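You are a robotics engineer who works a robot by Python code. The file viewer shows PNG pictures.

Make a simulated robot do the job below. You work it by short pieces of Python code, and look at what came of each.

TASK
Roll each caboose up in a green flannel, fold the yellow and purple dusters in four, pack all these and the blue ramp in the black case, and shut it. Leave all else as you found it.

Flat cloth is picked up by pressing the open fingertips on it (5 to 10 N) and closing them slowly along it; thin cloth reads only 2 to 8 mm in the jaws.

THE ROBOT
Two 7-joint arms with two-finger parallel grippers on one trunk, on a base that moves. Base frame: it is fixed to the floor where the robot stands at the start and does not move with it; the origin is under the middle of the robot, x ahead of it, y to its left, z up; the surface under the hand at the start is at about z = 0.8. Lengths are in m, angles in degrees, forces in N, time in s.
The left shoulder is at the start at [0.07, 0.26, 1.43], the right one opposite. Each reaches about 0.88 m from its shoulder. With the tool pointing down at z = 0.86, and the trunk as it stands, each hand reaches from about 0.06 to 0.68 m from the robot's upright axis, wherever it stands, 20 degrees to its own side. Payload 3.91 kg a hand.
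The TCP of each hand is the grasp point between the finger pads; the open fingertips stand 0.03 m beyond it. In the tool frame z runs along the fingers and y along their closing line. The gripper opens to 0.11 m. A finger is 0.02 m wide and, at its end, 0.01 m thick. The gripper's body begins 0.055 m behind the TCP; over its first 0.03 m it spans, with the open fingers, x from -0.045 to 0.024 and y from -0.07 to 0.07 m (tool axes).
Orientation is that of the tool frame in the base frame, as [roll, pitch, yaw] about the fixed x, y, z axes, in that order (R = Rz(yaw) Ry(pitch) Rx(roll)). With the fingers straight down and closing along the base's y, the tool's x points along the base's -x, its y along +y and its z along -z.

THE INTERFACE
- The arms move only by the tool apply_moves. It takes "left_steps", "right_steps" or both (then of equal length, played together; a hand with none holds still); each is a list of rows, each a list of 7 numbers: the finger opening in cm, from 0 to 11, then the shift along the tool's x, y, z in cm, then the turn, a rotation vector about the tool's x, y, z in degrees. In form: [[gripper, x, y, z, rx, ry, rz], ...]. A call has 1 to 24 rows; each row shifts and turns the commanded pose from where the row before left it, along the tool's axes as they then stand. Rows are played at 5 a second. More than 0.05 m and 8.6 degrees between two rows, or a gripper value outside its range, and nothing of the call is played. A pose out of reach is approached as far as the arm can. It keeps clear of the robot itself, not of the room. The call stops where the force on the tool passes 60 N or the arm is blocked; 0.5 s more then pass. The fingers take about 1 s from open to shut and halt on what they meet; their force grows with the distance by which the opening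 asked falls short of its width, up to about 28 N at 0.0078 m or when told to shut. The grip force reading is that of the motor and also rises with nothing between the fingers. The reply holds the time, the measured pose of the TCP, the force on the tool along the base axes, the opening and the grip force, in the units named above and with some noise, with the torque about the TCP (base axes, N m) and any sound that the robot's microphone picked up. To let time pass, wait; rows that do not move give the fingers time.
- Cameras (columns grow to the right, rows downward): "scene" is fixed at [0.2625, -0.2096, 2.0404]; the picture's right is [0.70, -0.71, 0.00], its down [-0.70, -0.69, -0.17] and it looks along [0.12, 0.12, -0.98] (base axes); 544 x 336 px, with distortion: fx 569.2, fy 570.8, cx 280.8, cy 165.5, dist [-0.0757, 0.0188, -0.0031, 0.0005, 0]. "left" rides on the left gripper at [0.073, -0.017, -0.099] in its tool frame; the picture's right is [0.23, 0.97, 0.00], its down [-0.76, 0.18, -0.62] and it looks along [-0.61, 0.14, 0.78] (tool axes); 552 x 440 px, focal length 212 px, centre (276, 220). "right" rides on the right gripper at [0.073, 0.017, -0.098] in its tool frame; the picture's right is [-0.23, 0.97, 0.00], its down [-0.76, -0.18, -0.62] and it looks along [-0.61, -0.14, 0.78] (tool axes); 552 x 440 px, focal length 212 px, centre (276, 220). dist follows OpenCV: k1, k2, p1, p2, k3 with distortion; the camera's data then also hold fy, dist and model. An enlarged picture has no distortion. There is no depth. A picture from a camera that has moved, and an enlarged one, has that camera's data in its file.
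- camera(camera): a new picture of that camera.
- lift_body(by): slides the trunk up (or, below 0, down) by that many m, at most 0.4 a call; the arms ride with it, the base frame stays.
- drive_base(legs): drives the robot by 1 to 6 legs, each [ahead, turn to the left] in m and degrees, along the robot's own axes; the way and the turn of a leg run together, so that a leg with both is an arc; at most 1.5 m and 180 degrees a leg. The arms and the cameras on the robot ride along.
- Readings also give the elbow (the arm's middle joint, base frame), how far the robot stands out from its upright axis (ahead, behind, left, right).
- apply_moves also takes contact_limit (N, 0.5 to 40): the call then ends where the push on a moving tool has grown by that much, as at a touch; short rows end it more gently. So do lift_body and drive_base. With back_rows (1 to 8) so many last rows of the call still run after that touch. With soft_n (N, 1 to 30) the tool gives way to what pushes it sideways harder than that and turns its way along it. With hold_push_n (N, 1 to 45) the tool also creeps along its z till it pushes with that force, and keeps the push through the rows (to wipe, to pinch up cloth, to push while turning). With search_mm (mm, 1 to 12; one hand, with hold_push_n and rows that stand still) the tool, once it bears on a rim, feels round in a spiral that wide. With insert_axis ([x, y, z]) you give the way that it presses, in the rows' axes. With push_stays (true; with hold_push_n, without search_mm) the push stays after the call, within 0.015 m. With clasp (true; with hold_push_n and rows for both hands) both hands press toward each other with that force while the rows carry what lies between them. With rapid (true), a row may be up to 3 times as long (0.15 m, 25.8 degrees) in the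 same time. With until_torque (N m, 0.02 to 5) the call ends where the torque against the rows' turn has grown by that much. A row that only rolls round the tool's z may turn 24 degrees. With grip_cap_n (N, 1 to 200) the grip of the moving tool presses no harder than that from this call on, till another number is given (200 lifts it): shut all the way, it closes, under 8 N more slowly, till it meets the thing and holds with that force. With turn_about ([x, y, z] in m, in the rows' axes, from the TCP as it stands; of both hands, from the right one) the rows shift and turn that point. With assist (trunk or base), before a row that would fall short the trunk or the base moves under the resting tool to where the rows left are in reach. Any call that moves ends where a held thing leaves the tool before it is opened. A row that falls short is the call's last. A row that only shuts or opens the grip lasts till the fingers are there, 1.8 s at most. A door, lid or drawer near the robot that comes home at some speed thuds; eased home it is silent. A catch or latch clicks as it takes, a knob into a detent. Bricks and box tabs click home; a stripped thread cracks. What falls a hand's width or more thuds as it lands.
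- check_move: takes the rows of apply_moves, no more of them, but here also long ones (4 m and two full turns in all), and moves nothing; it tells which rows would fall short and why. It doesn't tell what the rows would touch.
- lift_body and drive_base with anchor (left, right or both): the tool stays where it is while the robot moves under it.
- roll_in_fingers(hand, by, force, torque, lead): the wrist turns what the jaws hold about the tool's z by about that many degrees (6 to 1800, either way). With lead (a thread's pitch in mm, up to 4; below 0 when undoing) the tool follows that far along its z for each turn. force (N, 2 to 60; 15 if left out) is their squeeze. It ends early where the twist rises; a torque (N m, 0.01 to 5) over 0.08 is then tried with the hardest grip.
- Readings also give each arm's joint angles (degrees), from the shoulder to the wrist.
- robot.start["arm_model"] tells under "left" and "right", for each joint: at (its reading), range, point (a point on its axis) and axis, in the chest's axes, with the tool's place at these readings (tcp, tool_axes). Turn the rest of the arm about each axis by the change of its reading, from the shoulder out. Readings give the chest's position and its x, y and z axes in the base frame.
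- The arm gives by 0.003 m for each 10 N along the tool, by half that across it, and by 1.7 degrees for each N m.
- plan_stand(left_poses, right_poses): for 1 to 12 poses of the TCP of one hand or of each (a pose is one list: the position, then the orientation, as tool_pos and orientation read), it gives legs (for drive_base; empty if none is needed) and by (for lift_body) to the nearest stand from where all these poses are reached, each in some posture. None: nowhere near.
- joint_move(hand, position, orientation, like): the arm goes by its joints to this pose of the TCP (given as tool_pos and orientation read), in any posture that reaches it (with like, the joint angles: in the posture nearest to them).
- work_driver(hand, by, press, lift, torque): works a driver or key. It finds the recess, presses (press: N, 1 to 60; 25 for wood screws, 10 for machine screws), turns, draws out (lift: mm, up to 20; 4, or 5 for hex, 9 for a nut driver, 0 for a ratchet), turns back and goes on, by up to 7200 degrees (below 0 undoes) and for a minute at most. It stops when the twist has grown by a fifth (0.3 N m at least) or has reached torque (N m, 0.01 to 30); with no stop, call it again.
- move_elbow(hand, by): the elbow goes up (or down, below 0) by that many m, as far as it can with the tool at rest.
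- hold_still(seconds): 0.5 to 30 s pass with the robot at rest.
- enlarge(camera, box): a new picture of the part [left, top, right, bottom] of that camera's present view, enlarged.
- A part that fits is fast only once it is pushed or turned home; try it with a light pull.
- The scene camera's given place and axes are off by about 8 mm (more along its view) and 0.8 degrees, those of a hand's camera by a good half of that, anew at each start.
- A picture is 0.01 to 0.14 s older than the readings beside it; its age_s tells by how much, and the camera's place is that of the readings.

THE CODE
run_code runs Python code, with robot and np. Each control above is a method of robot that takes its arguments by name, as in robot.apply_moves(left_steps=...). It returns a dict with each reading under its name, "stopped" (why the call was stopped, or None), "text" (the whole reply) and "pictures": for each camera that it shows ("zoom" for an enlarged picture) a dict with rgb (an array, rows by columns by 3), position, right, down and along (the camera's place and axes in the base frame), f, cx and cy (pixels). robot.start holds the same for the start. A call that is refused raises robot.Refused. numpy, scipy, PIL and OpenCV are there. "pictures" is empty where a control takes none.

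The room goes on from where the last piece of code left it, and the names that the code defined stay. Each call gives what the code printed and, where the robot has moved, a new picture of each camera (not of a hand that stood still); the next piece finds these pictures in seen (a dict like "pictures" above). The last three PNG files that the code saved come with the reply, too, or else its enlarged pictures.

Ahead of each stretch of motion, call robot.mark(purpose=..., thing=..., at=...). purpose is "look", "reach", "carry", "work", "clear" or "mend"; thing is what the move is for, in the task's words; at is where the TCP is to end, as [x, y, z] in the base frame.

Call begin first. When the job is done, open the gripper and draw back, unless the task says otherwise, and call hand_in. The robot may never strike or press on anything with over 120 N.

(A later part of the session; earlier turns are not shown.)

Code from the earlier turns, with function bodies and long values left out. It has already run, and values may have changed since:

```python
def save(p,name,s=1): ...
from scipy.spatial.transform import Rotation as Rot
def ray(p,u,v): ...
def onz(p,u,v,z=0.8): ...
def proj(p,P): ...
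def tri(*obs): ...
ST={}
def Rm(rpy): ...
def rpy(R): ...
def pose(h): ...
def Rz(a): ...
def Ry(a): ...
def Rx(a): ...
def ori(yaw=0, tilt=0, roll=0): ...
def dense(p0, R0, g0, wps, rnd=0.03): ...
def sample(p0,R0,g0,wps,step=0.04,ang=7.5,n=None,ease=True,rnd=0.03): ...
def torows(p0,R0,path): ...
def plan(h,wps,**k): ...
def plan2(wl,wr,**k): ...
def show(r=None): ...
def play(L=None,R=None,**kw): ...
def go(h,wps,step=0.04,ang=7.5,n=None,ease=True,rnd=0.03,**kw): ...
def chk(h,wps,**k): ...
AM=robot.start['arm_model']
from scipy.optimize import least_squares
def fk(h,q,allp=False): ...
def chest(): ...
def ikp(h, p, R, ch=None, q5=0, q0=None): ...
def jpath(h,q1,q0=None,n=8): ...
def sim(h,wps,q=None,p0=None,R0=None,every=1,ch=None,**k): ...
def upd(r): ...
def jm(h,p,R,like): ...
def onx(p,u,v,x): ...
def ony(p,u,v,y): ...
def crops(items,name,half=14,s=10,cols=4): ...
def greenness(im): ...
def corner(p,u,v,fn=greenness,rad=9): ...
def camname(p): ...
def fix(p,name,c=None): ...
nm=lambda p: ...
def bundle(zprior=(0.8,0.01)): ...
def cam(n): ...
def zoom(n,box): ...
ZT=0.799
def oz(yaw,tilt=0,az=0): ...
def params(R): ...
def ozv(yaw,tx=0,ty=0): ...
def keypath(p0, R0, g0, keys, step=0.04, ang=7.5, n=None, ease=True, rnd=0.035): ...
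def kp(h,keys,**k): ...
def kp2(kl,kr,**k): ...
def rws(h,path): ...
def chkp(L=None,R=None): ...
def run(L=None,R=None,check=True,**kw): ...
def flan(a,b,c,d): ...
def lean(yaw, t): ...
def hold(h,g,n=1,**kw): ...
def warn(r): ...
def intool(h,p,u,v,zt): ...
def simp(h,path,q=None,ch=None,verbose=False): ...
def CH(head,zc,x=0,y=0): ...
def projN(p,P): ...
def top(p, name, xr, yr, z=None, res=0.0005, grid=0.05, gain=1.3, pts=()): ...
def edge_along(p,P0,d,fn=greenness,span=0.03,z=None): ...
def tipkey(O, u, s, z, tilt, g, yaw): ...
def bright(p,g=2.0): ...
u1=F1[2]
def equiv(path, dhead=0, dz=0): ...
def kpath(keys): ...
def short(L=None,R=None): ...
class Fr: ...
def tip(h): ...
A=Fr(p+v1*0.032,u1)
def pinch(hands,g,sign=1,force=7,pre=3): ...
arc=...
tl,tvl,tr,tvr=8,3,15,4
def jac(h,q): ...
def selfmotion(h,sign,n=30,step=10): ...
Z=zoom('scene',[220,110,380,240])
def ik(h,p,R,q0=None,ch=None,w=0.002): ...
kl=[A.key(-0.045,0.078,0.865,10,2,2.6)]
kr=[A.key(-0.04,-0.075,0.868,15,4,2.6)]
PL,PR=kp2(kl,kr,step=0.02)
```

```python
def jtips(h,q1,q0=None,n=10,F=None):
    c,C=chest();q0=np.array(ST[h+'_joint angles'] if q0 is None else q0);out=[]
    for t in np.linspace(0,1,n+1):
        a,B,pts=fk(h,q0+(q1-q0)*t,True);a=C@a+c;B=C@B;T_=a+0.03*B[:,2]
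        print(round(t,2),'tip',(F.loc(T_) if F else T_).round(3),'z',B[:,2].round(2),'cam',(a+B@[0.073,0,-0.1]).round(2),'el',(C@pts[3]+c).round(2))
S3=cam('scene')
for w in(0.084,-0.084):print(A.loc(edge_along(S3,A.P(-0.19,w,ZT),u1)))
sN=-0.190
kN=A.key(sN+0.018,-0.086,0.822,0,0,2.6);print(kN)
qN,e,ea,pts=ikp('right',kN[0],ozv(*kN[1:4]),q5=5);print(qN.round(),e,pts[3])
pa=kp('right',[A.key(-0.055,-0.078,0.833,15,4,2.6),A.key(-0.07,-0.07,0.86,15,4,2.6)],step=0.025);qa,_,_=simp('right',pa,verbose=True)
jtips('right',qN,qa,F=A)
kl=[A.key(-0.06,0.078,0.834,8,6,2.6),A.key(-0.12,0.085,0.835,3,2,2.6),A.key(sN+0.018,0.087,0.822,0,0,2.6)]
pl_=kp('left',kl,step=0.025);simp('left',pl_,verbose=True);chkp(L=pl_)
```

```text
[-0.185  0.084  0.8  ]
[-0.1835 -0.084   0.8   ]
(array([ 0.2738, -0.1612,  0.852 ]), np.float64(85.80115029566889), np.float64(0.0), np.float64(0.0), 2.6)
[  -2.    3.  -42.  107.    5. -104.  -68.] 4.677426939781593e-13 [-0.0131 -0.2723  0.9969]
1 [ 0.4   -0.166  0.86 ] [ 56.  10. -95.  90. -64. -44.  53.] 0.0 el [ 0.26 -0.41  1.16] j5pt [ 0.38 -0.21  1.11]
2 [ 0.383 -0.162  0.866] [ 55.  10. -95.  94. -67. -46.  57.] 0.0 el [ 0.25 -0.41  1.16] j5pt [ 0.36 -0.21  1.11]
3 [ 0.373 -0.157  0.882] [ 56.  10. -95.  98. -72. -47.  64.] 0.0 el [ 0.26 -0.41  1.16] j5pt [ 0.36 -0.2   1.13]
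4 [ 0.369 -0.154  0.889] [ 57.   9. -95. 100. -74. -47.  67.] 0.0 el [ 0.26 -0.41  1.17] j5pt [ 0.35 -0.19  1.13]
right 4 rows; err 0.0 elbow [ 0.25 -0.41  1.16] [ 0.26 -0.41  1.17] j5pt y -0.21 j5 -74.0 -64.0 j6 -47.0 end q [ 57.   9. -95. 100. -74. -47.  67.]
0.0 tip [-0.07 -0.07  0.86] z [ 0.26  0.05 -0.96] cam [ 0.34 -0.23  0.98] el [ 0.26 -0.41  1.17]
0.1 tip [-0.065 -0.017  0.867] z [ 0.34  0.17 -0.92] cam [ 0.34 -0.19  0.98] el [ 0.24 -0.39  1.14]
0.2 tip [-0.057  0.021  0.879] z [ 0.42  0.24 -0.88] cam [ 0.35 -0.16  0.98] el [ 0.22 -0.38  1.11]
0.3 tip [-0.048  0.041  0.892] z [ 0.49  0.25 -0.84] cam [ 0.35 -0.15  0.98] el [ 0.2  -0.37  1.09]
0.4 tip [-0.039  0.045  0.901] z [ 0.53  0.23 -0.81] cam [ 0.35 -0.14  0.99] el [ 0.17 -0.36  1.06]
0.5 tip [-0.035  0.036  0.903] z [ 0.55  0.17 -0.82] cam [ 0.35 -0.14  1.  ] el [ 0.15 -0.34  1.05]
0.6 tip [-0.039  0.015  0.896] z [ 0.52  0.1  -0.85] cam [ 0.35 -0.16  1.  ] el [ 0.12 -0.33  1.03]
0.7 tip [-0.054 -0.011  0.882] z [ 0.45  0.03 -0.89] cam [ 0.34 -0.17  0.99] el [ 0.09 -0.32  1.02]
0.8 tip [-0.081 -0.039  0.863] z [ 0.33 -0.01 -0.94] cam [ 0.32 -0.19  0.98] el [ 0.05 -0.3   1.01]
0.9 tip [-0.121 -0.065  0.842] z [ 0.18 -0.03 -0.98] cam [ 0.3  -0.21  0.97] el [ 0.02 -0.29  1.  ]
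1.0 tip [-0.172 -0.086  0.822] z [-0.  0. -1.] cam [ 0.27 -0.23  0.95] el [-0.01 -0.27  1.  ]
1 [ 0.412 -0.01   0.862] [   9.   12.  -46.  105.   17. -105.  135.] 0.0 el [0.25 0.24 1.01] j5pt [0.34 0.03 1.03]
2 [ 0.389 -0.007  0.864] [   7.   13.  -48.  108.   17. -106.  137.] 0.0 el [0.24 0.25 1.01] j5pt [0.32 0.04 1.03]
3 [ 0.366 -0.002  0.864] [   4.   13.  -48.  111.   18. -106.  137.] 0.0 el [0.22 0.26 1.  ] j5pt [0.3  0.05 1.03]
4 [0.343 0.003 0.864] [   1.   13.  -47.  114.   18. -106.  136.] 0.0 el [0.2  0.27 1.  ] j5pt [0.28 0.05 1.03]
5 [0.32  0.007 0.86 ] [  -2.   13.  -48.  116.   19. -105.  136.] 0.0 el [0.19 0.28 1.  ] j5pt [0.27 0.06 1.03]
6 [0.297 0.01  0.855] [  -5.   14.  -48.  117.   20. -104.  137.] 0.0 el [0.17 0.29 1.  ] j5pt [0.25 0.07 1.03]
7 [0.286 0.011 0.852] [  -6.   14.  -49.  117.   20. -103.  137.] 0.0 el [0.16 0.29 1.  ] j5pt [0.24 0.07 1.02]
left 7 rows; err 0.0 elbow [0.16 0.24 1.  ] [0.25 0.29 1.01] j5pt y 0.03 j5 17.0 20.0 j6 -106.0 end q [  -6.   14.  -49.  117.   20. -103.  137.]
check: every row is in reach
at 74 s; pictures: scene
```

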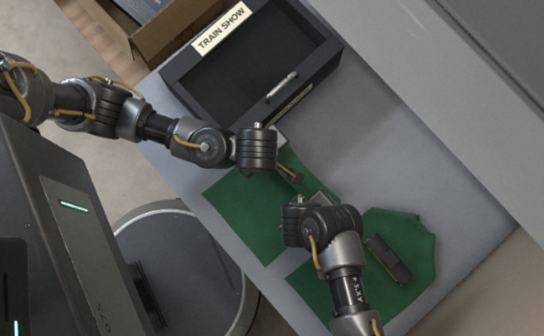

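```python
def selfm(h,q,P,R,sign,n=40,step=10):
    prev=None;rg=np.array(AM[h]['range']);out=[]
    for i in range(n):
        v=np.linalg.svd(jac(h,q))[2][-1]
        v=v*np.sign(v@prev) if prev is not None else v*np.sign(v[2])*sign
        prev=v;q,e,ea,pts=ik(h,P,R,q+v*step);out.append((q,pts[3]))
        if np.any(q<rg[:,0]+.5) or np.any(q>rg[:,1]-.5) or q[1]<-(7+0.23*max(q[0],0))+.3:break
    return out
for tu,tv in[(15,4),(25,4),(30,0),(25,-8),(20,15),(35,12)]:
    pa=kp('right',[A.key(-0.055,-0.078,0.833,15,4,2.6),A.key(-0.10,-0.08,0.835,tu,tv,2.6)],step=0.025);qa,_,_=simp('right',pa)
    o=selfm('right',qa,pa[-1][0],pa[-1][1],1)
    i=int(np.argmin([e[2] for q,e in o]));print('  ',tu,tv,len(o),'lowest',o[i][0].round(),o[i][1].round(2),'last',o[-1][0].round(),'min j5',min(q[4] for q,e in o).round())
```

```text
right 4 rows; err 0.0 elbow [ 0.24 -0.42  1.15] [ 0.25 -0.41  1.16] j5pt y -0.21 j5 -70.0 -64.0 j6 -51.0 end q [ 53.  12. -97. 102. -70. -51.  64.]
   15 4 4 lowest [ 38.  12. -74. 100. -84. -60.  54.] [ 0.18 -0.4   1.09] last [ 38.  12. -74. 100. -84. -60.  54.] min j5 -84.0
right 5 rows; err 0.0 elbow [ 0.22 -0.43  1.14] [ 0.26 -0.41  1.16] j5pt y -0.21 j5 -65.0 -58.0 j6 -64.0 end q [  51.   15. -101.  107.  -58.  -64.   57.]
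   25 4 26 lowest [  -2.    3.  -52.  108.   50.  -76. -107.] [-0.02 -0.27  1.  ] last [  -8.   -7.  -42.  107.   59.  -71. -130.] min j5 -60.0
right 5 rows; err 0.0 elbow [ 0.22 -0.41  1.13] [ 0.26 -0.41  1.16] j5pt y -0.21 j5 -65.0 -63.0 j6 -73.0 end q [  49.   12. -103.  106.  -63.  -73.   63.]
   30 0 27 lowest [  -0.    4.  -60.  106.   63.  -69. -111.] [-0.01 -0.27  1.  ] last [ -10.   -7.  -44.  107.   59.  -62. -128.] min j5 -60.0
right 5 rows; err 0.0 elbow [ 0.25 -0.41  1.15] [ 0.29 -0.33  1.18] j5pt y -0.21 j5 -84.0 -64.0 j6 -61.0 end q [  60.   -4. -117.   99.  -84.  -57.  100.]
   25 -8 1 lowest [  60.   -4. -117.   99.  -84.  -57.  100.] [ 0.29 -0.33  1.18] last [  60.   -4. -117.   99.  -84.  -57.  100.] min j5 -84.0
right 5 rows; err 0.0 elbow [ 0.19 -0.48  1.14] [ 0.26 -0.41  1.16] j5pt y -0.27 j5 -64.0 -43.0 j6 -49.0 end q [ 50.  23. -98. 107. -43. -49.  38.]
   20 15 15 lowest [ -1.  -2. -14. 105. -70. -76. -24.] [ 0.   -0.25  1.  ] last [ -5.  -7.  -9. 106. -64. -79. -37.] min j5 -71.0
right 5 rows; err 0.0 elbow [ 0.21 -0.47  1.15] [ 0.25 -0.41  1.16] j5pt y -0.27 j5 -64.0 7.0 j6 -63.0 end q [  57.   20. -128.  111.    7.  -63.   17.]
   35 12 19 lowest [-11.   8. -36. 111.   0. -61. -73.] [-0.08 -0.29  1.  ] last [-19.  -7. -20. 111.  -2. -61. -94.] min j5 -2.0
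at 74 s; pictures: none, as the robot has not moved
```

```python
pa=kp('right',[A.key(-0.06,-0.078,0.84,15,2,2.6)],step=0.025);qa,_,_=simp('right',pa)
c,C=chest();res=[]
for tu,tv in[(20,6),(28,6),(28,10),(35,12)]:
    for q5 in(-45,-25,0):
        kk=A.key(-0.125,-0.095,0.845,tu,tv,2.6);q1,e,ea,pts=ikp('right',kk[0],ozv(*kk[1:4]),q5=q5,q0=[0,3,-35,105,q5,-75,-50])
        T_=[];E=[]
        for t in np.linspace(0,1,11):
            a,B,pp=fk('right',qa+(q1-qa)*t,True);T_.append(A.loc(C@(a+0.03*B[:,2])+c));E.append(C@pp[3]+c)
        T_=np.array(T_);print(tu,tv,q5,q1.round(),'tip max',T_.max(0).round(3),'min',T_.min(0).round(3),'el y',np.array(E)[:,1].min().round(3))
        pb=keypath(kk[0],ozv(*kk[1:4]),2.6,[kN],step=0.025);simp('right',pb,q=q1)
```

```text
right 2 rows; err 0.0 elbow [ 0.26 -0.4   1.16] [ 0.26 -0.4   1.16] j5pt y -0.21 j5 -71.0 -67.0 j6 -48.0 end q [ 56.   9. -96.  95. -71. -48.  62.]
20 6 -45 [ -5.   4. -26. 113. -45. -85. -35.] tip max [-0.06   0.043  0.895] min [-0.125 -0.095  0.84 ] el y -0.401
right 4 rows; err 0.0 elbow [-0.03 -0.25  1.  ] [-0.02 -0.21  1.  ] j5pt y -0.24 j5 -46.0 -36.0 j6 -105.0 end q [  -7.   -7.  -22.  106.  -36. -105.  -49.]
20 6 -25 [ -6.   6. -31. 114. -25. -85. -50.] tip max [-0.06   0.051  0.896] min [-0.125 -0.095  0.84 ] el y -0.401
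right 4 rows; err 0.0 elbow [-0.04 -0.27  1.  ] [-0.02 -0.23  1.  ] j5pt y -0.23 j5 -25.0 -24.0 j6 -105.0 end q [  -6.   -4.  -28.  107.  -24. -105.  -55.]
20 6 0 [ -6.   7. -38. 114.  -0. -85. -68.] tip max [-0.051  0.058  0.9  ] min [-0.125 -0.095  0.84 ] el y -0.401
right 4 rows; err 0.0 elbow [-0.04 -0.29  1.  ] [-0.02 -0.27  1.  ] j5pt y -0.21 j5 0.0 0.0 j6 -104.0 end q [  -3.    2.  -40.  107.    0. -104.  -66.]
28 6 -45 [  51.   21. -107.  115.  -44.  -69.   48.] tip max [-0.06  -0.078  0.845] min [-0.125 -0.095  0.837] el y -0.464
right 5 rows; err 0.0 elbow [ 0.21 -0.45  1.14] [ 0.25 -0.39  1.15] j5pt y -0.23 j5 -82.0 -60.0 j6 -66.0 end q [  53.    8. -100.  101.  -82.  -38.   78.]
28 6 -25 [ 20.  26. -71. 115. -25. -75.  -7.] tip max [-0.06  -0.035  0.845] min [-0.125 -0.095  0.836] el y -0.444
right 5 rows; err 0.0 elbow [-0.03 -0.38  1.  ] [ 0.   -0.21  1.02] j5pt y -0.26 j5 -43.0 -36.0 j6 -105.0 end q [  -7.   -7.  -22.  106.  -36. -105.  -49.]
28 6 0 [  7.  23. -61. 116.   0. -76. -42.] tip max [-0.06   0.008  0.858] min [-0.125 -0.095  0.837] el y -0.406
right 5 rows; err 0.0 elbow [-0.04 -0.36  1.  ] [-0.02 -0.26  1.01] j5pt y -0.23 j5 -7.0 -5.0 j6 -104.0 end q [  -4.    1.  -37.  107.   -6. -104.  -63.]
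28 10 -45 [ 31.  29. -83. 116. -30. -67.  11.] tip max [-0.06  -0.059  0.845] min [-0.125 -0.095  0.833] el y -0.478
right 5 rows; err 0.0 elbow [ 0.1  -0.46  1.07] [ 0.25 -0.39  1.14] j5pt y -0.27 j5 -84.0 -53.0 j6 -68.0 end q [ 52.   8. -98. 101. -84. -39.  77.]
28 10 -25 [  7.  24. -54. 116. -25. -71. -23.] tip max [-0.06  -0.007  0.852] min [-0.125 -0.095  0.838] el y -0.41
right 5 rows; err 0.0 elbow [-0.04 -0.35  1.  ] [-0.02 -0.21  1.01] j5pt y -0.27 j5 -45.0 -36.0 j6 -105.0 end q [  -7.   -7.  -22.  106.  -36. -105.  -49.]
28 10 0 [-14.   4. -30. 116.  -0. -73. -79.] tip max [-0.056  0.092  0.918] min [-0.125 -0.095  0.84 ] el y -0.401
right 5 rows; err 0.0 elbow [-0.08 -0.28  1.  ] [-0.01 -0.27  1.  ] j5pt y -0.21 j5 3.0 5.0 j6 -104.0 end q [  -2.    3.  -42.  107.    5. -104.  -68.]
35 12 -45 [ -26.  -23.   -1.  116.  -14.  -63. -110.] tip max [-0.001  0.177  1.023] min [-0.125 -0.095  0.84 ] el y -0.401
right 6 rows; err 0.0 elbow [-0.11 -0.3   1.  ] [-0.   -0.18  1.02] j5pt y -0.2 j5 1.0 20.0 j6 -104.0 end q [   1.    6.  -50.  107.   19. -104.  -75.]
35 12 -25 [ -26.  -23.   -1.  116.  -14.  -63. -110.] tip max [-0.001  0.177  1.023] min [-0.125 -0.095  0.84 ] el y -0.401
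right 6 rows; err 0.0 elbow [-0.11 -0.3   1.  ] [-0.   -0.18  1.02] j5pt y -0.2 j5 1.0 20.0 j6 -104.0 end q [   1.    6.  -50.  107.   19. -104.  -75.]
35 12 0 [-10.  16. -41. 116.   0. -62. -65.] tip max [-0.06   0.063  0.883] min [-0.125 -0.095  0.839] el y -0.401
right 6 rows; err 0.0 elbow [-0.09 -0.32  1.  ] [-0.02 -0.26  1.01] j5pt y -0.24 j5 -5.0 -2.0 j6 -104.0 end q [  -3.    1.  -38.  107.   -4. -104.  -64.]
at 74 s; pictures: none, as the robot has not moved
```

```python
kk=A.key(-0.13,-0.10,0.843,25,6,2.6);q1,e,ea,pts=ikp('right',kk[0],ozv(*kk[1:4]),q5=5,q0=[0,3,-35,105,5,-75,-50]);print(q1.round(),pts[3])
jtips('right',q1,qa,F=A)
kl=[A.key(-0.06,0.078,0.838,8,5,2.6),A.key(-0.17,0.095,0.845,5,0,2.6),A.key(-0.18,0.19,0.84,3,0,2.6)]
kr=[A.key(-0.06,-0.078,0.84,15,2,2.6)]
PL=kp('left',kl,step=0.035);PR=kp('right',kr,step=0.02);PR=PR+[PR[-1]]*(len(PL)-len(PR))
robot.mark(purpose='mend',thing='right elbow away from the wall, on the way to the flannel\'s near corners',at=list(kk[0]))
run(PL,PR)
jtips('right',q1,F=A)
```

```text
[ -3.  15. -47. 116.   5. -78. -62.] [-0.0518 -0.3394  1.0044]
0.0 tip [-0.06  -0.078  0.84 ] z [ 0.26  0.02 -0.97] cam [ 0.35 -0.24  0.96] el [ 0.26 -0.4   1.16]
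0.1 tip [-0.07  -0.029  0.841] z [ 0.3   0.15 -0.94] cam [ 0.34 -0.2   0.95] el [ 0.24 -0.4   1.13]
0.2 tip [-0.075  0.008  0.849] z [ 0.34  0.25 -0.91] cam [ 0.34 -0.18  0.95] el [ 0.21 -0.39  1.11]
0.3 tip [-0.076  0.032  0.86 ] z [ 0.4   0.31 -0.86] cam [ 0.34 -0.16  0.95] el [ 0.18 -0.39  1.08]
0.4 tip [-0.074  0.043  0.87 ] z [ 0.45  0.34 -0.83] cam [ 0.33 -0.15  0.96] el [ 0.15 -0.38  1.06]
0.5 tip [-0.071  0.04   0.878] z [ 0.49  0.33 -0.8 ] cam [ 0.33 -0.15  0.96] el [ 0.12 -0.37  1.04]
0.6 tip [-0.07   0.027  0.88 ] z [ 0.52  0.3  -0.8 ] cam [ 0.32 -0.16  0.96] el [ 0.09 -0.37  1.03]
0.7 tip [-0.073  0.003  0.878] z [ 0.54  0.25 -0.81] cam [ 0.31 -0.18  0.96] el [ 0.06 -0.36  1.02]
0.8 tip [-0.084 -0.027  0.87 ] z [ 0.52  0.19 -0.83] cam [ 0.3  -0.21  0.96] el [ 0.02 -0.35  1.01]
0.9 tip [-0.102 -0.063  0.857] z [ 0.49  0.13 -0.86] cam [ 0.28 -0.23  0.96] el [-0.02 -0.35  1.  ]
1.0 tip [-0.13  -0.1    0.843] z [ 0.43  0.07 -0.9 ] cam [ 0.26 -0.26  0.95] el [-0.05 -0.34  1.  ]
left 8 rows; err 0.0 elbow [0.14 0.25 1.01] [0.24 0.39 1.04] j5pt y 0.03 j5 17.0 28.0 j6 -106.0 end q [-16.  27. -44. 130.  28. -99. 129.]
right 8 rows; err 0.0 elbow [ 0.26 -0.4   1.16] [ 0.26 -0.4   1.16] j5pt y -0.21 j5 -71.0 -67.0 j6 -48.0 end q [ 56.   9. -96.  95. -71. -48.  62.]
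check: every row is in reach
left [0.2834, 0.1143, 0.8694] [-176.9, -0.2, -94.1] F [0.6, 0.4, 0.3] w 0.0259 gf 0.0 el [0.14, 0.388, 1.036] q [-15.9, 27.0, -44.3, 129.7, 27.7, -99.0, 128.9]
right [0.3783, -0.1626, 0.8682] [-164.8, 1.6, -93.3] F [-0.2, 0.1, 0.1] w 0.0264 gf 0.0 el [0.257, -0.401, 1.159] q [55.3, 8.8, -95.2, 94.6, -71.2, -48.1, 61.0]
t 76.3 base [0.0042, -0.0035, -20.2] chest [0.0004, -0.0, 1.3762] out [0.47, 0.28, 0.49, 0.34]
0.0 tip [-0.06  -0.079  0.839] z [ 0.26  0.01 -0.96] cam [ 0.35 -0.24  0.96] el [ 0.26 -0.4   1.16]
0.1 tip [-0.07 -0.03  0.84] z [ 0.3   0.14 -0.94] cam [ 0.34 -0.2   0.95] el [ 0.23 -0.4   1.13]
0.2 tip [-0.075  0.007  0.848] z [ 0.35  0.24 -0.91] cam [ 0.34 -0.18  0.95] el [ 0.21 -0.39  1.1 ]
0.3 tip [-0.076  0.031  0.859] z [ 0.4   0.3  -0.87] cam [ 0.34 -0.16  0.95] el [ 0.18 -0.39  1.08]
0.4 tip [-0.074  0.041  0.869] z [ 0.45  0.33 -0.83] cam [ 0.33 -0.15  0.96] el [ 0.15 -0.38  1.06]
0.5 tip [-0.071  0.039  0.876] z [ 0.49  0.33 -0.81] cam [ 0.33 -0.16  0.96] el [ 0.12 -0.37  1.04]
0.6 tip [-0.07   0.025  0.879] z [ 0.52  0.3  -0.8 ] cam [ 0.32 -0.17  0.96] el [ 0.09 -0.37  1.03]
0.7 tip [-0.074  0.002  0.877] z [ 0.53  0.25 -0.81] cam [ 0.31 -0.18  0.96] el [ 0.05 -0.36  1.02]
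0.8 tip [-0.084 -0.028  0.869] z [ 0.52  0.19 -0.83] cam [ 0.3  -0.21  0.96] el [ 0.02 -0.35  1.01]
0.9 tip [-0.103 -0.063  0.857] z [ 0.49  0.13 -0.86] cam [ 0.28 -0.23  0.96] el [-0.02 -0.35  1.  ]
1.0 tip [-0.13  -0.1    0.843] z [ 0.43  0.07 -0.9 ] cam [ 0.26 -0.26  0.95] el [-0.05 -0.34  1.  ]
at 76 s; pictures: scene, right, left
```

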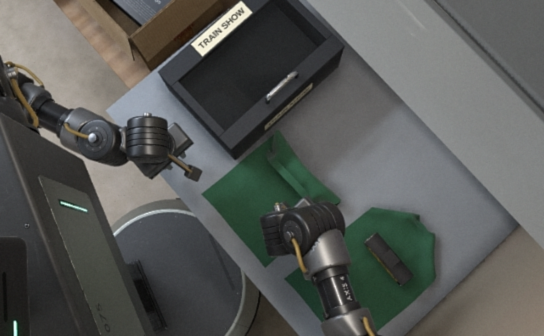

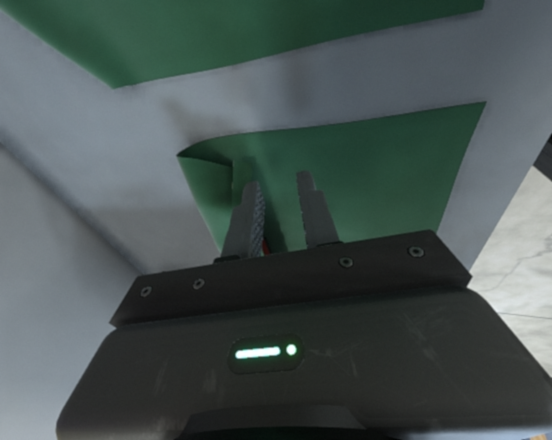

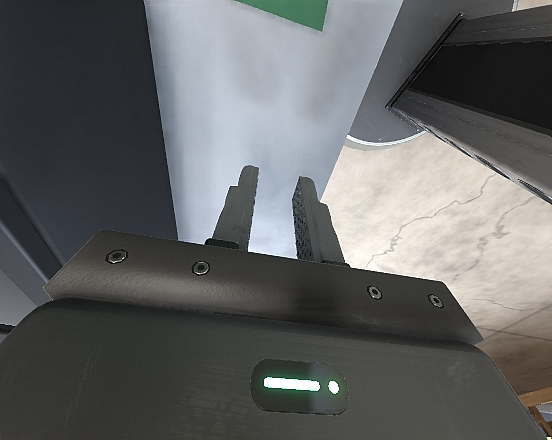

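```python
r=jm('right',kk[0],ozv(*kk[1:4]),q1);show(r)
S4=cam('scene');save(bright(zoom('scene',[190,110,370,280]),1.6),'a.png',2)
for w in(0.084,-0.084):print(A.loc(edge_along(S4,A.P(-0.19,w,ZT),u1)))
R11=cam('right');L6=cam('left');print(A.loc(onz(L6,*corner(L6,323,31),ZT)))
```

```text
left [0.2839, 0.1141, 0.8696] [-176.9, -0.1, -94.1] F [0.5, 0.6, 0.3] w 0.0259 gf 0.1 el [0.141, 0.389, 1.035] q [-15.7, 27.1, -44.4, 129.9, 27.5, -99.3, 129.3]
right [0.3024, -0.1809, 0.8706] [-155.0, 5.6, -91.8] F [-0.2, 0.0, -0.1] w 0.0264 gf 0.0 el [-0.052, -0.339, 1.003] q [-3.5, 14.9, -46.0, 116.2, 1.4, -78.5, -59.7]
t 79.2 base [0.0042, -0.0035, -20.2] chest [0.0004, -0.0002, 1.375] out [0.38, 0.28, 0.49, 0.41]
[-0.1845  0.084   0.8   ]
[-0.219 -0.084  0.8  ]
[-0.186   0.1061  0.799 ]
at 79 s; pictures: scene, right, a.png
```

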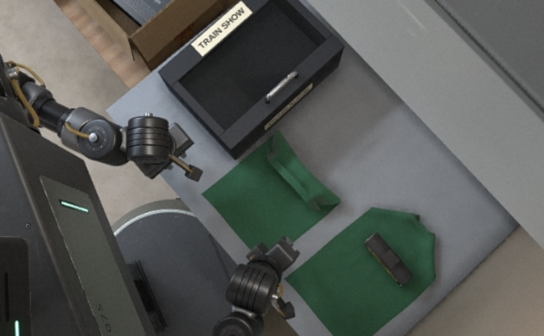

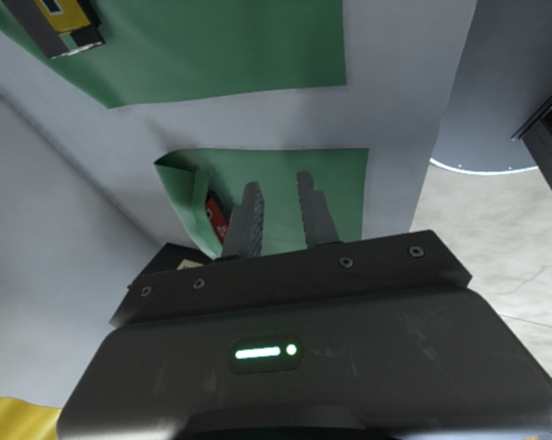

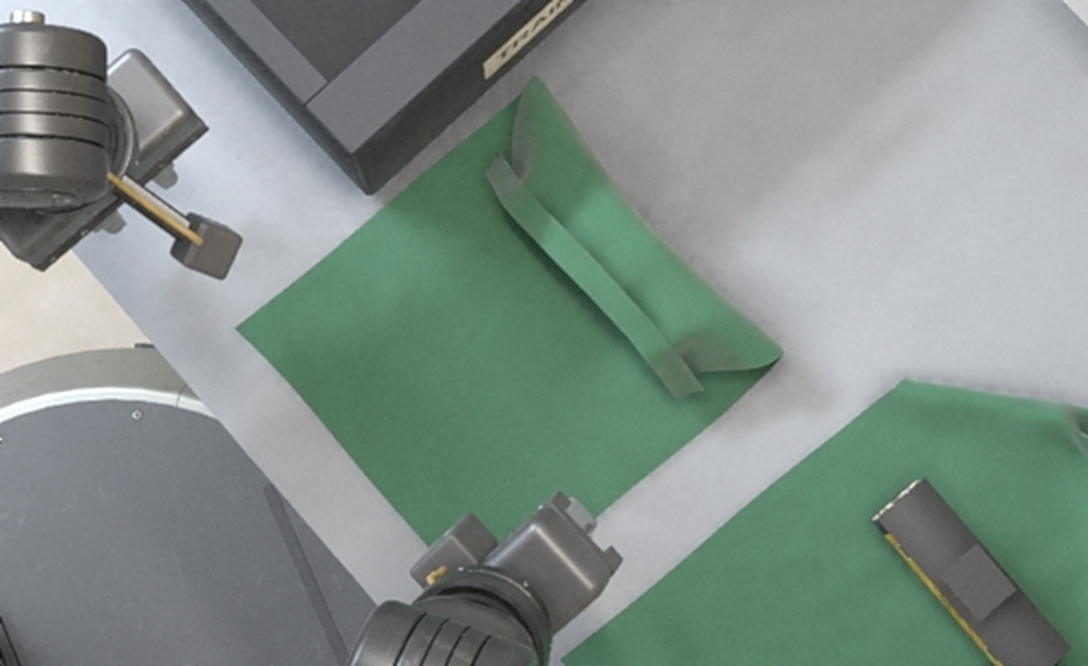

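```python
print(A.loc(onz(R11,*corner(R11,368,149),ZT)))
sN=-0.186
kl=[A.key(sN+0.018,0.11,0.83,0,0,2.6),A.key(sN+0.018,0.087,0.812,0,0,2.6)];kr=[A.key(sN+0.020,-0.088,0.826,4,1,2.6),A.key(sN+0.019,-0.086,0.812,0,0,2.6)]
PL0,PR0=kp2(kl,kr,step=0.03,rnd=0.015);ql,_,_=simp('left',PL0);qr,_,_=simp('right',PR0);chkp(PL0,PR0)
def bigarc(sN,c0=0.003,Lf=None):
    Lf=(c0-0.018)-(sN+0.031)-0.003 if Lf is None else Lf;o=[]
    for a in(8,25,45,65,88):o.append((c0-0.018-Lf*np.cos(np.radians(a)),0.803+Lf*np.sin(np.radians(a))))
    r2=Lf-0.040
    for a in(65,40,15):o.append((c0-0.018+r2*np.cos(np.radians(a)),0.843+r2*np.sin(np.radians(a))))
    r3=r2-0.036
    for a in(-5,-30):o.append((c0+0.018+r3*np.cos(np.radians(a)),0.846+r3*np.sin(np.radians(a))))
    return o
BA=bigarc(sN);print(np.round(BA,3))
TL=[0,2,10,17,19,17,11,3,0,0];LL=[0,0,0,0,0,0,0,3,8,9]
for dz in(0,0.03):
    ch=(chest()[0]+[0,0,dz],chest()[1])
    kl=[A.key(s,0.086-0.004*i/9,z,t*0.7,-t*0.7+l,0) for i,((s,z),t,l) in enumerate(zip(BA,TL,LL))]
    kr=[A.key(s,-0.086+0.004*i/9,z,t*0.95+(8 if i>6 else 0),t*0.33+(2 if i>6 else 0),0) for i,((s,z),t) in enumerate(zip(BA,TL))]
    pl_=keypath(*PL0[-1],kl,step=0.025,rnd=0.01,n=16);pr_=keypath(*PR0[-1],kr,step=0.025,rnd=0.01,n=16)
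    simp('left',pl_,q=ql,ch=ch);simp('right',pr_,q=qr,ch=ch,verbose=dz==0)
```

```text
[-0.1832 -0.105   0.799 ]
left 5 rows; err 0.0 elbow [0.15 0.29 1.  ] [0.17 0.37 1.03] j5pt y 0.07 j5 24.0 27.0 j6 -104.0 end q [  -5.   14.  -50.  115.   24. -102.  134.]
right 5 rows; err 0.0 elbow [-0.05 -0.32  1.  ] [-0.01 -0.27  1.  ] j5pt y -0.22 j5 0.0 1.0 j6 -102.0 end q [  -2.    2.  -40.  105.    1. -102.  -67.]
check: every row is in reach
[[-0.151  0.822]
 [-0.139  0.861]
 [-0.112  0.9  ]
 [-0.073  0.927]
 [-0.02   0.94 ]
 [ 0.026  0.931]
 [ 0.059  0.905]
 [ 0.079  0.868]
 [ 0.082  0.841]
 [ 0.074  0.816]]
left 16 rows; err 0.0 elbow [0.17 0.16 1.  ] [0.31 0.29 1.03] j5pt y -0.02 j5 23.0 34.0 j6 -109.0 end q [  21.    2.  -33.   77.   31. -103.  105.]
1 [ 0.288 -0.162  0.848] [  -1.    1.  -39.  105.    1. -103.  -67.] 0.0 el [-0.   -0.26  1.  ] j5pt [ 0.22 -0.19  1.02]
2 [ 0.3   -0.163  0.869] [   0.    0.  -39.  107.    1. -106.  -68.] 0.0 el [ 0.01 -0.26  1.  ] j5pt [ 0.23 -0.19  1.04]
3 [ 0.308 -0.164  0.894] [   1.   -1.  -38.  111.    1. -109.  -68.] 0.0 el [ 0.01 -0.26  1.  ] j5pt [ 0.23 -0.19  1.05]
4 [ 0.321 -0.165  0.916] [   2.   -1.  -38.  114.    1. -109.  -69.] 0.0 el [ 0.02 -0.26  1.  ] j5pt [ 0.23 -0.19  1.07]
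5 [ 0.338 -0.167  0.936] [   3.   -1.  -37.  116.    1. -107.  -71.] 0.0 el [ 0.03 -0.26  1.  ] j5pt [ 0.23 -0.2   1.08]
6 [ 0.359 -0.169  0.951] [   4.   -3.  -35.  116.    1. -105.  -73.] 0.0 el [ 0.04 -0.25  1.  ] j5pt [ 0.24 -0.2   1.09]
7 [ 0.383 -0.171  0.96 ] [   6.   -4.  -33.  114.    1. -104.  -75.] 0.0 el [ 0.05 -0.25  1.  ] j5pt [ 0.26 -0.2   1.1 ]
8 [ 0.408 -0.173  0.966] [   9.   -6.  -31.  111.    1. -103.  -76.] 0.0 el [ 0.07 -0.24  1.01] j5pt [ 0.28 -0.2   1.11]
9 [ 0.434 -0.174  0.965] [  12.   -8.  -30.  106.    1. -102.  -78.] 0.0 el [ 0.1  -0.24  1.02] j5pt [ 0.31 -0.2   1.11]
10 [ 0.459 -0.176  0.96 ] [  15.  -10.  -29.   99.    2. -101.  -78.] 0.0 el [ 0.12 -0.23  1.03] j5pt [ 0.34 -0.2   1.11]
11 [ 0.482 -0.176  0.947] [  19.  -11.  -29.   91.    4. -100.  -80.] 0.0 el [ 0.14 -0.23  1.04] j5pt [ 0.37 -0.2   1.1 ]
12 [ 0.501 -0.177  0.93 ] [ 23. -13. -30.  82.  12. -97. -86.] 0.0 el [ 0.17 -0.23  1.05] j5pt [ 0.39 -0.19  1.09]
13 [ 0.514 -0.177  0.907] [ 24. -13. -27.  76.   3. -92. -79.] 0.0 el [ 0.17 -0.23  1.05] j5pt [ 0.4  -0.19  1.08]
14 [ 0.521 -0.177  0.882] [ 26. -13. -25.  69.  -8. -88. -69.] 0.0 el [ 0.18 -0.24  1.06] j5pt [ 0.42 -0.2   1.06]
15 [ 0.519 -0.176  0.856] [ 27. -13. -26.  63. -10. -84. -68.] 0.0 el [ 0.19 -0.24  1.06] j5pt [ 0.42 -0.21  1.04]
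16 [ 0.515 -0.176  0.845] [ 26. -13. -27.  62.  -9. -83. -67.] 0.0 el [ 0.18 -0.24  1.06] j5pt [ 0.41 -0.21  1.03]
right 16 rows; err 0.0 elbow [-0.   -0.26  1.  ] [ 0.19 -0.23  1.06] j5pt y -0.21 j5 -10.0 12.0 j6 -109.0 end q [ 26. -13. -27.  62.  -9. -83. -67.]
left 16 rows; err 0.0 elbow [0.15 0.15 1.03] [0.3  0.29 1.06] j5pt y -0.02 j5 23.0 32.0 j6 -104.0 end q [ 20.  -0. -30.  71.  29. -97. 104.]
right 16 rows; err 0.0 elbow [-0.01 -0.26  1.03] [ 0.19 -0.23  1.09] j5pt y -0.21 j5 -8.0 3.0 j6 -103.0 end q [ 27. -13. -27.  55.  -7. -77. -69.]
at 79 s; pictures: scene
```

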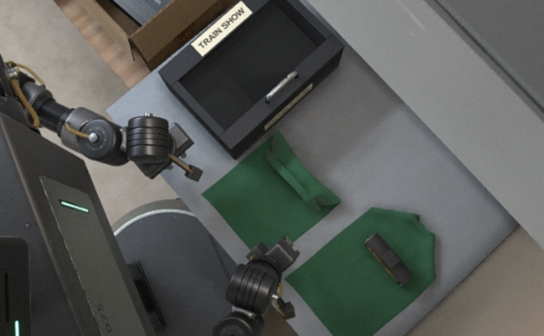

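```python
kl=[A.key(sN+0.018,0.11,0.825,0,0,2.6),A.key(sN+0.0185,0.087,0.806,0,0,2.6)];kr=[A.key(sN+0.022,-0.088,0.822,4,1,2.6),A.key(sN+0.0205,-0.086,0.806,0,0,2.6)]
PL0,PR0=kp2(kl,kr,step=0.028,rnd=0.015)
robot.mark(purpose='reach',thing='green flannel, near corners',at=list(kl[-1][0]))
run(PL0,PR0)
def pinch(hands,g,sign=1,force=7,pre=3):
    n=int(round(g/0.43));gs=[round(g-g/n*i,3) for i in range(1,n)]+[0.0]
    # the jaws lag the arm a little, so the shift starts one row later
    rows=[[g,0,0,0,0,0,0]]*pre+[[x,0,sign*(g-0.5)/2/(n-1) if i>0 else 0,0,0,0,0] for i,x in enumerate(gs)]+[[0,0,0,0,0,0,0]]
    r=play(L=rows if 'left' in hands else None,R=rows if 'right' in hands else None,hold_push_n=force);show(r);return r
robot.mark(purpose='work',thing='green flannel: pinch the near corners',at=list(A.key(sN+0.028,0.087,0.8015)[0]))
pinch(('left','right'),2.6,sign=-1)
save(bright(zoom('right',[130,90,400,270])),'a.png',1.5);save(bright(zoom('left',[130,90,400,270]),1.6),'b.png',1.5)
print(A.loc(tip('left')),A.loc(tip('right')))
```

```text
left 5 rows; err 0.0 elbow [0.15 0.29 1.  ] [0.16 0.37 1.03] j5pt y 0.07 j5 24.0 27.0 j6 -103.0 end q [  -6.   14.  -49.  114.   24. -101.  133.]
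right 5 rows; err 0.0 elbow [-0.05 -0.32  1.  ] [-0.01 -0.26  1.  ] j5pt y -0.22 j5 0.0 0.0 j6 -101.0 end q [  -2.    2.  -40.  104.    0. -101.  -67.]
check: every row is in reach
left [0.2906, 0.0112, 0.836] [179.9, 0.2, -94.0] F [0.1, 0.5, 0.1] w 0.0259 gf 0.2 el [0.163, 0.288, 1.002] q [-5.7, 13.6, -49.3, 114.0, 24.0, -101.1, 133.1]
right [0.2797, -0.1614, 0.8355] [180.0, -0.1, -94.1] F [0.3, -0.1, 0.3] w 0.0264 gf 0.0 el [-0.011, -0.267, 0.996] q [-1.8, 2.2, -40.7, 103.9, 1.9, -101.2, -67.3]
t 80.6 base [0.0042, -0.0035, -20.2] chest [0.0001, -0.0001, 1.3754] out [0.38, 0.28, 0.4, 0.33]
left [0.2999, 0.0101, 0.8314] [-180.0, 0.0, -94.2] F [-0.4, 0.1, 7.4] w 0.0024 gf 8.3 el [0.16, 0.281, 1.001] q [-5.8, 12.4, -47.0, 112.3, 24.3, -100.1, 130.1]
right [0.2895, -0.1614, 0.831] [-179.9, -0.1, -94.1] F [-1.6, 0.1, 8.1] w 0.0065 gf 15.0 el [-0.003, -0.263, 0.997] q [-0.8, 1.1, -39.7, 101.5, 1.6, -100.2, -68.0]
t 83.0 base [0.0042, -0.0035, -20.2] chest [-0.0015, 0.0004, 1.3755] out [0.39, 0.28, 0.39, 0.33]
[-0.1585  0.0867  0.8014] [-0.1563 -0.0851  0.801 ]
at 83 s; pictures: scene, right, left, a.png, b.png
```

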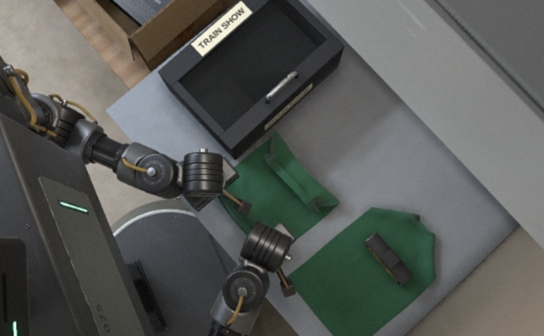

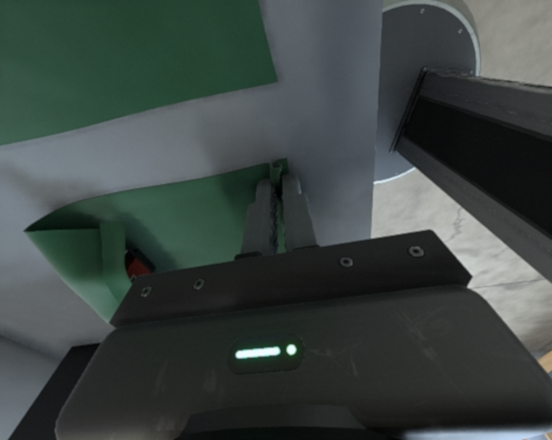

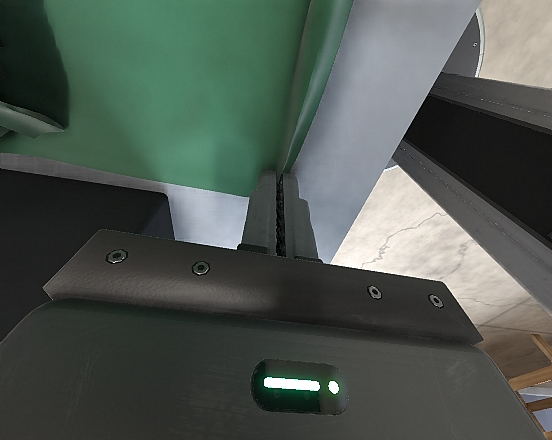

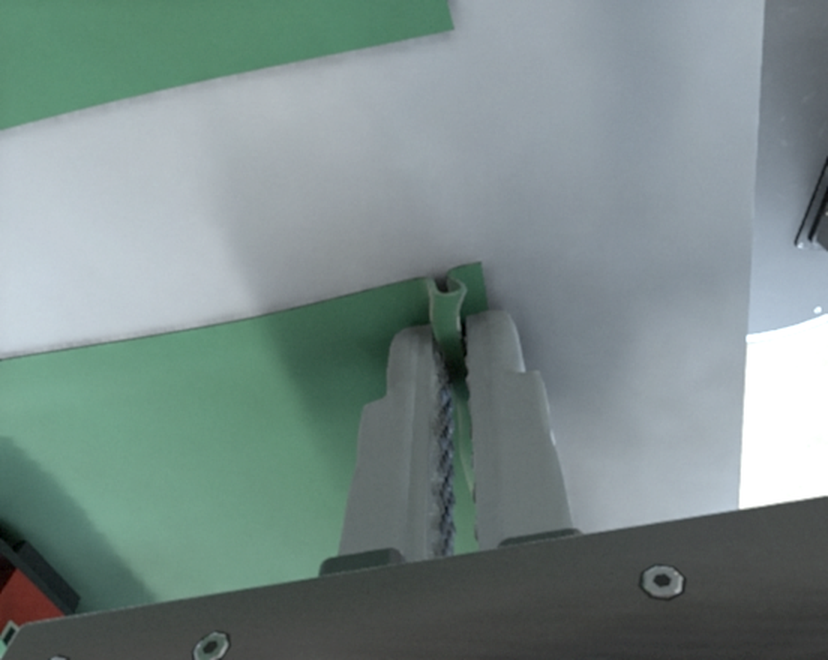

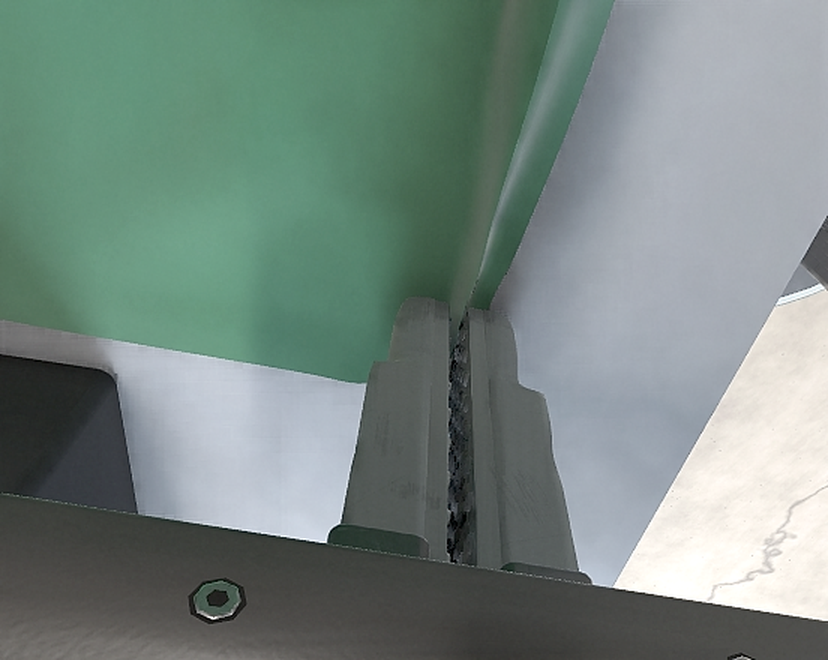

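```python
BA=bigarc(sN);BA[0]=(-0.156,0.828)
KL=[A.key(s,0.083,z,t*0.7,-t*0.7+l,0) for i,((s,z),t,l) in enumerate(zip(BA,TL,LL))]
KR=[A.key(s,-0.085,z,t*0.95+(8 if i>6 else 0),t*0.33+(2 if i>6 else 0),0) for i,((s,z),t) in enumerate(zip(BA,TL))]
PL,PR=kp2(KL[:6],KR[:6],step=0.028,rnd=0.01)
robot.mark(purpose='work',thing='green flannel: wind the long end round the red caboose',at=list(KL[-1][0]))
WALLY=-0.375
run(PL,PR)
save(bright(zoom('scene',[190,110,370,280]),1.6),'a.png',2)
```

```text
left 11 rows; err 0.0 elbow [0.17 0.22 1.  ] [0.24 0.29 1.01] j5pt y 0.05 j5 23.0 34.0 j6 -109.0 end q [   8.    6.  -26.  117.   34. -108.  100.]
right 11 rows; err 0.0 elbow [-0.   -0.26  1.  ] [ 0.12 -0.23  1.03] j5pt y -0.2 j5 2.0 2.0 j6 -109.0 end q [  16.  -10.  -28.   98.    2. -100.  -79.]
check: every row is in reach
left [0.4799, -0.0002, 0.9568] [-168.0, -11.6, -96.9] F [0.1, 0.1, -0.4] w 0.0024 gf 8.0 el [0.24, 0.217, 1.006] q [8.0, 6.0, -26.0, 116.9, 34.4, -107.6, 99.4]
right [0.4635, -0.177, 0.9569] [-163.8, 5.3, -92.6] F [0.2, 0.1, 0.0] w 0.0065 gf 15.4 el [0.131, -0.254, 1.03] q [18.4, -7.4, -37.3, 97.3, 25.7, -100.3, -93.2]
t 86.2 base [0.0042, -0.0035, -20.2] chest [0.0001, 0.0, 1.3758] out [0.54, 0.28, 0.36, 0.32]
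at 86 s; pictures: scene, right, left, a.png
```

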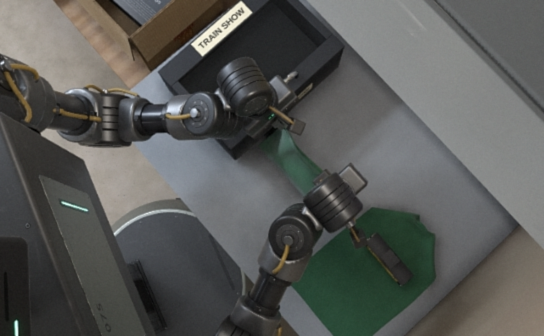

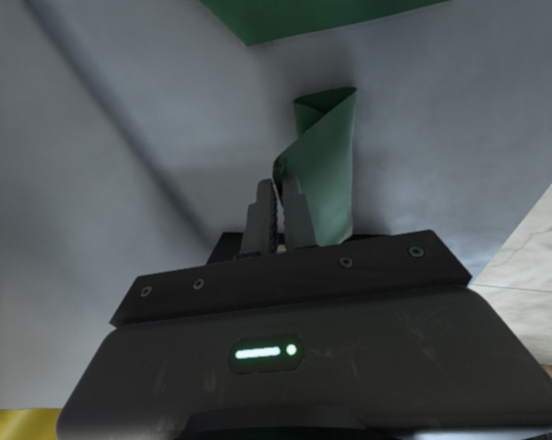

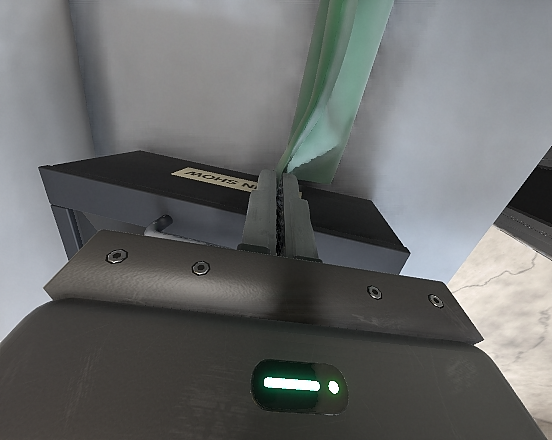

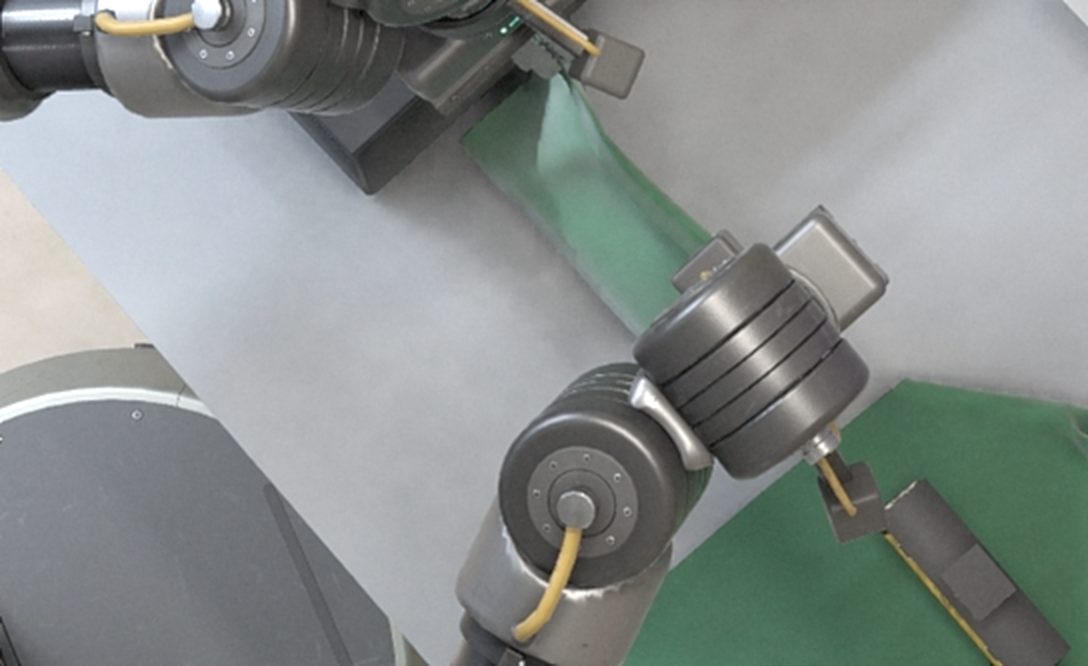

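```python
PL,PR=kp2(KL[6:],KR[6:],step=0.024,rnd=0.01)
run(PL,PR)
save(bright(zoom('scene',[220,90,400,260]),1.6),'a.png',2)
save(bright(zoom('right',[180,60,480,280])),'b.png',1.5);save(bright(zoom('left',[180,0,520,250]),1.6),'c.png',1.5)
```

```text
left 7 rows; err 0.0 elbow [0.25 0.16 1.01] [0.31 0.21 1.03] j5pt y -0.02 j5 31.0 34.0 j6 -108.0 end q [  21.    2.  -32.   77.   31. -103.  105.]
right 7 rows; err 0.0 elbow [ 0.14 -0.25  1.04] [ 0.19 -0.23  1.06] j5pt y -0.21 j5 -8.0 25.0 j6 -100.0 end q [ 26. -13. -26.  62.  -8. -83. -69.]
check: right hand would fall short: row 2, 3, 4, 5, 6, 7 (row 2: the arm would meet the robot's body; short by 0.011 m and 2.0 degrees; another posture of the arm reaches the last pose; with assist the robot looks for a place from which the rows are in reach)
Traceback (most recent call last):
  File "code61", line 3, in <module>
    run(PL,PR)
    ~~~^^^^^^^
  File "code17", line 61, in run
    if not ok:raise RuntimeError('not moved')
              ^^^^^^^^^^^^^^^^^^^^^^^^^^^^^^^
RuntimeError: not moved
at 86 s; pictures: scene
```

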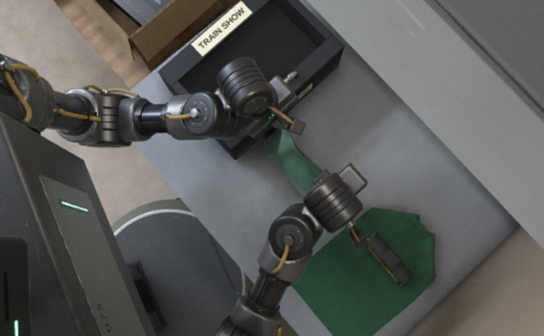

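```python
for tu,tv,wr in[(15,0,-0.085),(18,2,-0.085),(12,-3,-0.088),(20,0,-0.085)]:
    KR2=[A.key(s,wr,z,tu,tv,0) for s,z in BA[6:]]
    PL,PR=kp2(KL[6:],KR2,step=0.024,rnd=0.01);print(tu,tv);simp('right',PR);chkp(PL,PR)
```

```text
15 0
right 7 rows; err 0.0 elbow [ 0.14 -0.25  1.03] [ 0.17 -0.23  1.05] j5pt y -0.18 j5 12.0 26.0 j6 -99.0 end q [ 22. -12. -33.  68.  12. -78. -84.]
check: right hand would fall short: row 3, 4, 5, 6, 7 (row 3: the arm would meet the robot's body; short by 0.021 m and 1.0 degrees; another posture of the arm reaches the last pose; with assist the robot looks for a place from which the rows are in reach)
18 2
right 7 rows; err 0.0 elbow [ 0.14 -0.25  1.03] [ 0.15 -0.23  1.04] j5pt y -0.18 j5 10.0 26.0 j6 -98.0 end q [ 19. -11. -31.  71.  10. -75. -84.]
check: right hand would fall short: row 2, 3, 4, 5, 6, 7 (row 2: the arm would meet the robot's body; short by 0.021 m and 2.0 degrees; another posture of the arm reaches the last pose; with assist the robot looks for a place from which the rows are in reach)
12 -3
right 7 rows; err 0.0 elbow [ 0.14 -0.26  1.04] [ 0.18 -0.23  1.06] j5pt y -0.18 j5 16.0 26.0 j6 -100.0 end q [ 24. -13. -36.  64.  16. -81. -84.]
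check: right hand would fall short: row 4 (row 4: the arm would meet the robot's body; short by 0.023 m and 0.0 degrees; another posture of the arm reaches the last pose; with assist the robot looks for a place from which the rows are in reach)
20 0
right 7 rows; err 0.0 elbow [ 0.14 -0.26  1.03] [ 0.15 -0.23  1.04] j5pt y -0.18 j5 18.0 26.0 j6 -97.0 end q [ 19. -11. -34.  71.  18. -73. -88.]
check: right hand would fall short: row 3 (row 3: the arm would meet the robot's body; short by 0.007 m and 0.0 degrees; another posture of the arm reaches the last pose; with assist the robot looks for a place from which the rows are in reach)
at 86 s; pictures: scene
```

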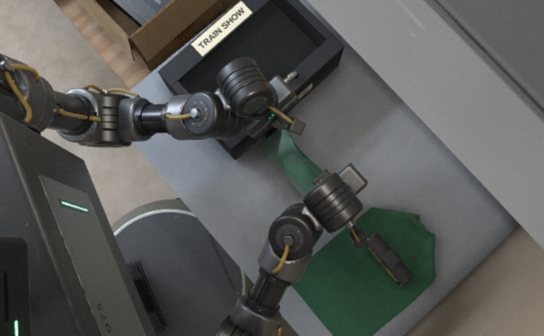

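```python
good=None
for tu,tv in[(20,-3),(23,-2),(18,-5),(25,-4)]:
    KR2=[A.key(s,-0.086,z,tu,tv,0) for s,z in BA[6:]]
    PL,PR=kp2(KL[6:],KR2,step=0.024,rnd=0.01);print(tu,tv);q,e,E=simp('right',PR)
    if chkp(PL,PR) and abs(q[4])<50:good=(PL,PR);break
if good:
    robot.mark(purpose='work',thing='green flannel: wind the long end round the red caboose',at=list(KL[-1][0]))
    run(*good)
    save(bright(zoom('scene',[220,90,400,260]),1.6),'a.png',2)
    save(bright(zoom('right',[180,60,480,280])),'b.png',1.5);save(bright(zoom('left',[180,0,520,250]),1.6),'c.png',1.5)
```

```text
20 -3
right 7 rows; err 0.0 elbow [ 0.14 -0.27  1.03] [ 0.16 -0.24  1.04] j5pt y -0.18 j5 22.0 27.0 j6 -98.0 end q [ 20. -10. -39.  70.  22. -74. -86.]
check: right hand would fall short: row 5 (row 5: the arm would meet the robot's body; short by 0.021 m and 0.0 degrees; another posture of the arm reaches the last pose; with assist the robot looks for a place from which the rows are in reach)
23 -2
right 7 rows; err 0.0 elbow [ 0.13 -0.27  1.03] [ 0.15 -0.24  1.04] j5pt y -0.18 j5 22.0 28.0 j6 -97.0 end q [ 19. -10. -39.  72.  22. -71. -87.]
check: right hand would fall short: row 5 (row 5: the arm would meet the robot's body; short by 0.019 m and 0.0 degrees; another posture of the arm reaches the last pose; with assist the robot looks for a place from which the rows are in reach)
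18 -5
right 7 rows; err 0.0 elbow [ 0.14 -0.27  1.03] [ 0.17 -0.24  1.05] j5pt y -0.17 j5 23.0 27.0 j6 -98.0 end q [ 23. -11. -42.  68.  23. -76. -84.]
check: right hand would fall short: row 5 (row 5: the arm would meet the robot's body; short by 0.01 m and 0.0 degrees; another posture of the arm reaches the last pose; with assist the robot looks for a place from which the rows are in reach)
25 -4
right 7 rows; err 0.0 elbow [ 0.13 -0.28  1.03] [ 0.15 -0.25  1.04] j5pt y -0.18 j5 23.0 29.0 j6 -97.0 end q [ 19.  -8. -44.  72.  23. -70. -83.]
check: every row is in reach
left 7 rows; err 0.0 elbow [0.25 0.16 1.01] [0.31 0.21 1.03] j5pt y -0.02 j5 31.0 34.0 j6 -108.0 end q [  21.    2.  -32.   77.   31. -103.  105.]
right 7 rows; err 0.0 elbow [ 0.13 -0.28  1.03] [ 0.15 -0.25  1.04] j5pt y -0.18 j5 23.0 29.0 j6 -97.0 end q [ 19.  -8. -44.  72.  23. -70. -83.]
check: every row is in reach
left [0.5305, -0.0152, 0.8447] [-179.9, 8.9, -93.9] F [0.0, 0.3, 0.3] w 0.0024 gf 8.2 el [0.305, 0.161, 1.032] q [21.1, 1.9, -32.4, 77.3, 31.1, -102.4, 104.9]
right [0.506, -0.1763, 0.8424] [-155.1, -3.5, -95.9] F [0.0, 0.0, 0.2] w 0.0065 gf 15.8 el [0.136, -0.253, 1.0321] q [19.5, -7.4, -44.3, 72.6, 21.5, -70.6, -81.1]
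t 88.1 base [0.0042, -0.0035, -20.2] chest [0.0002, -0.0001, 1.3758] out [0.57, 0.28, 0.33, 0.32]
at 88 s; pictures: scene, right, left, a.png, b.png, c.png
```

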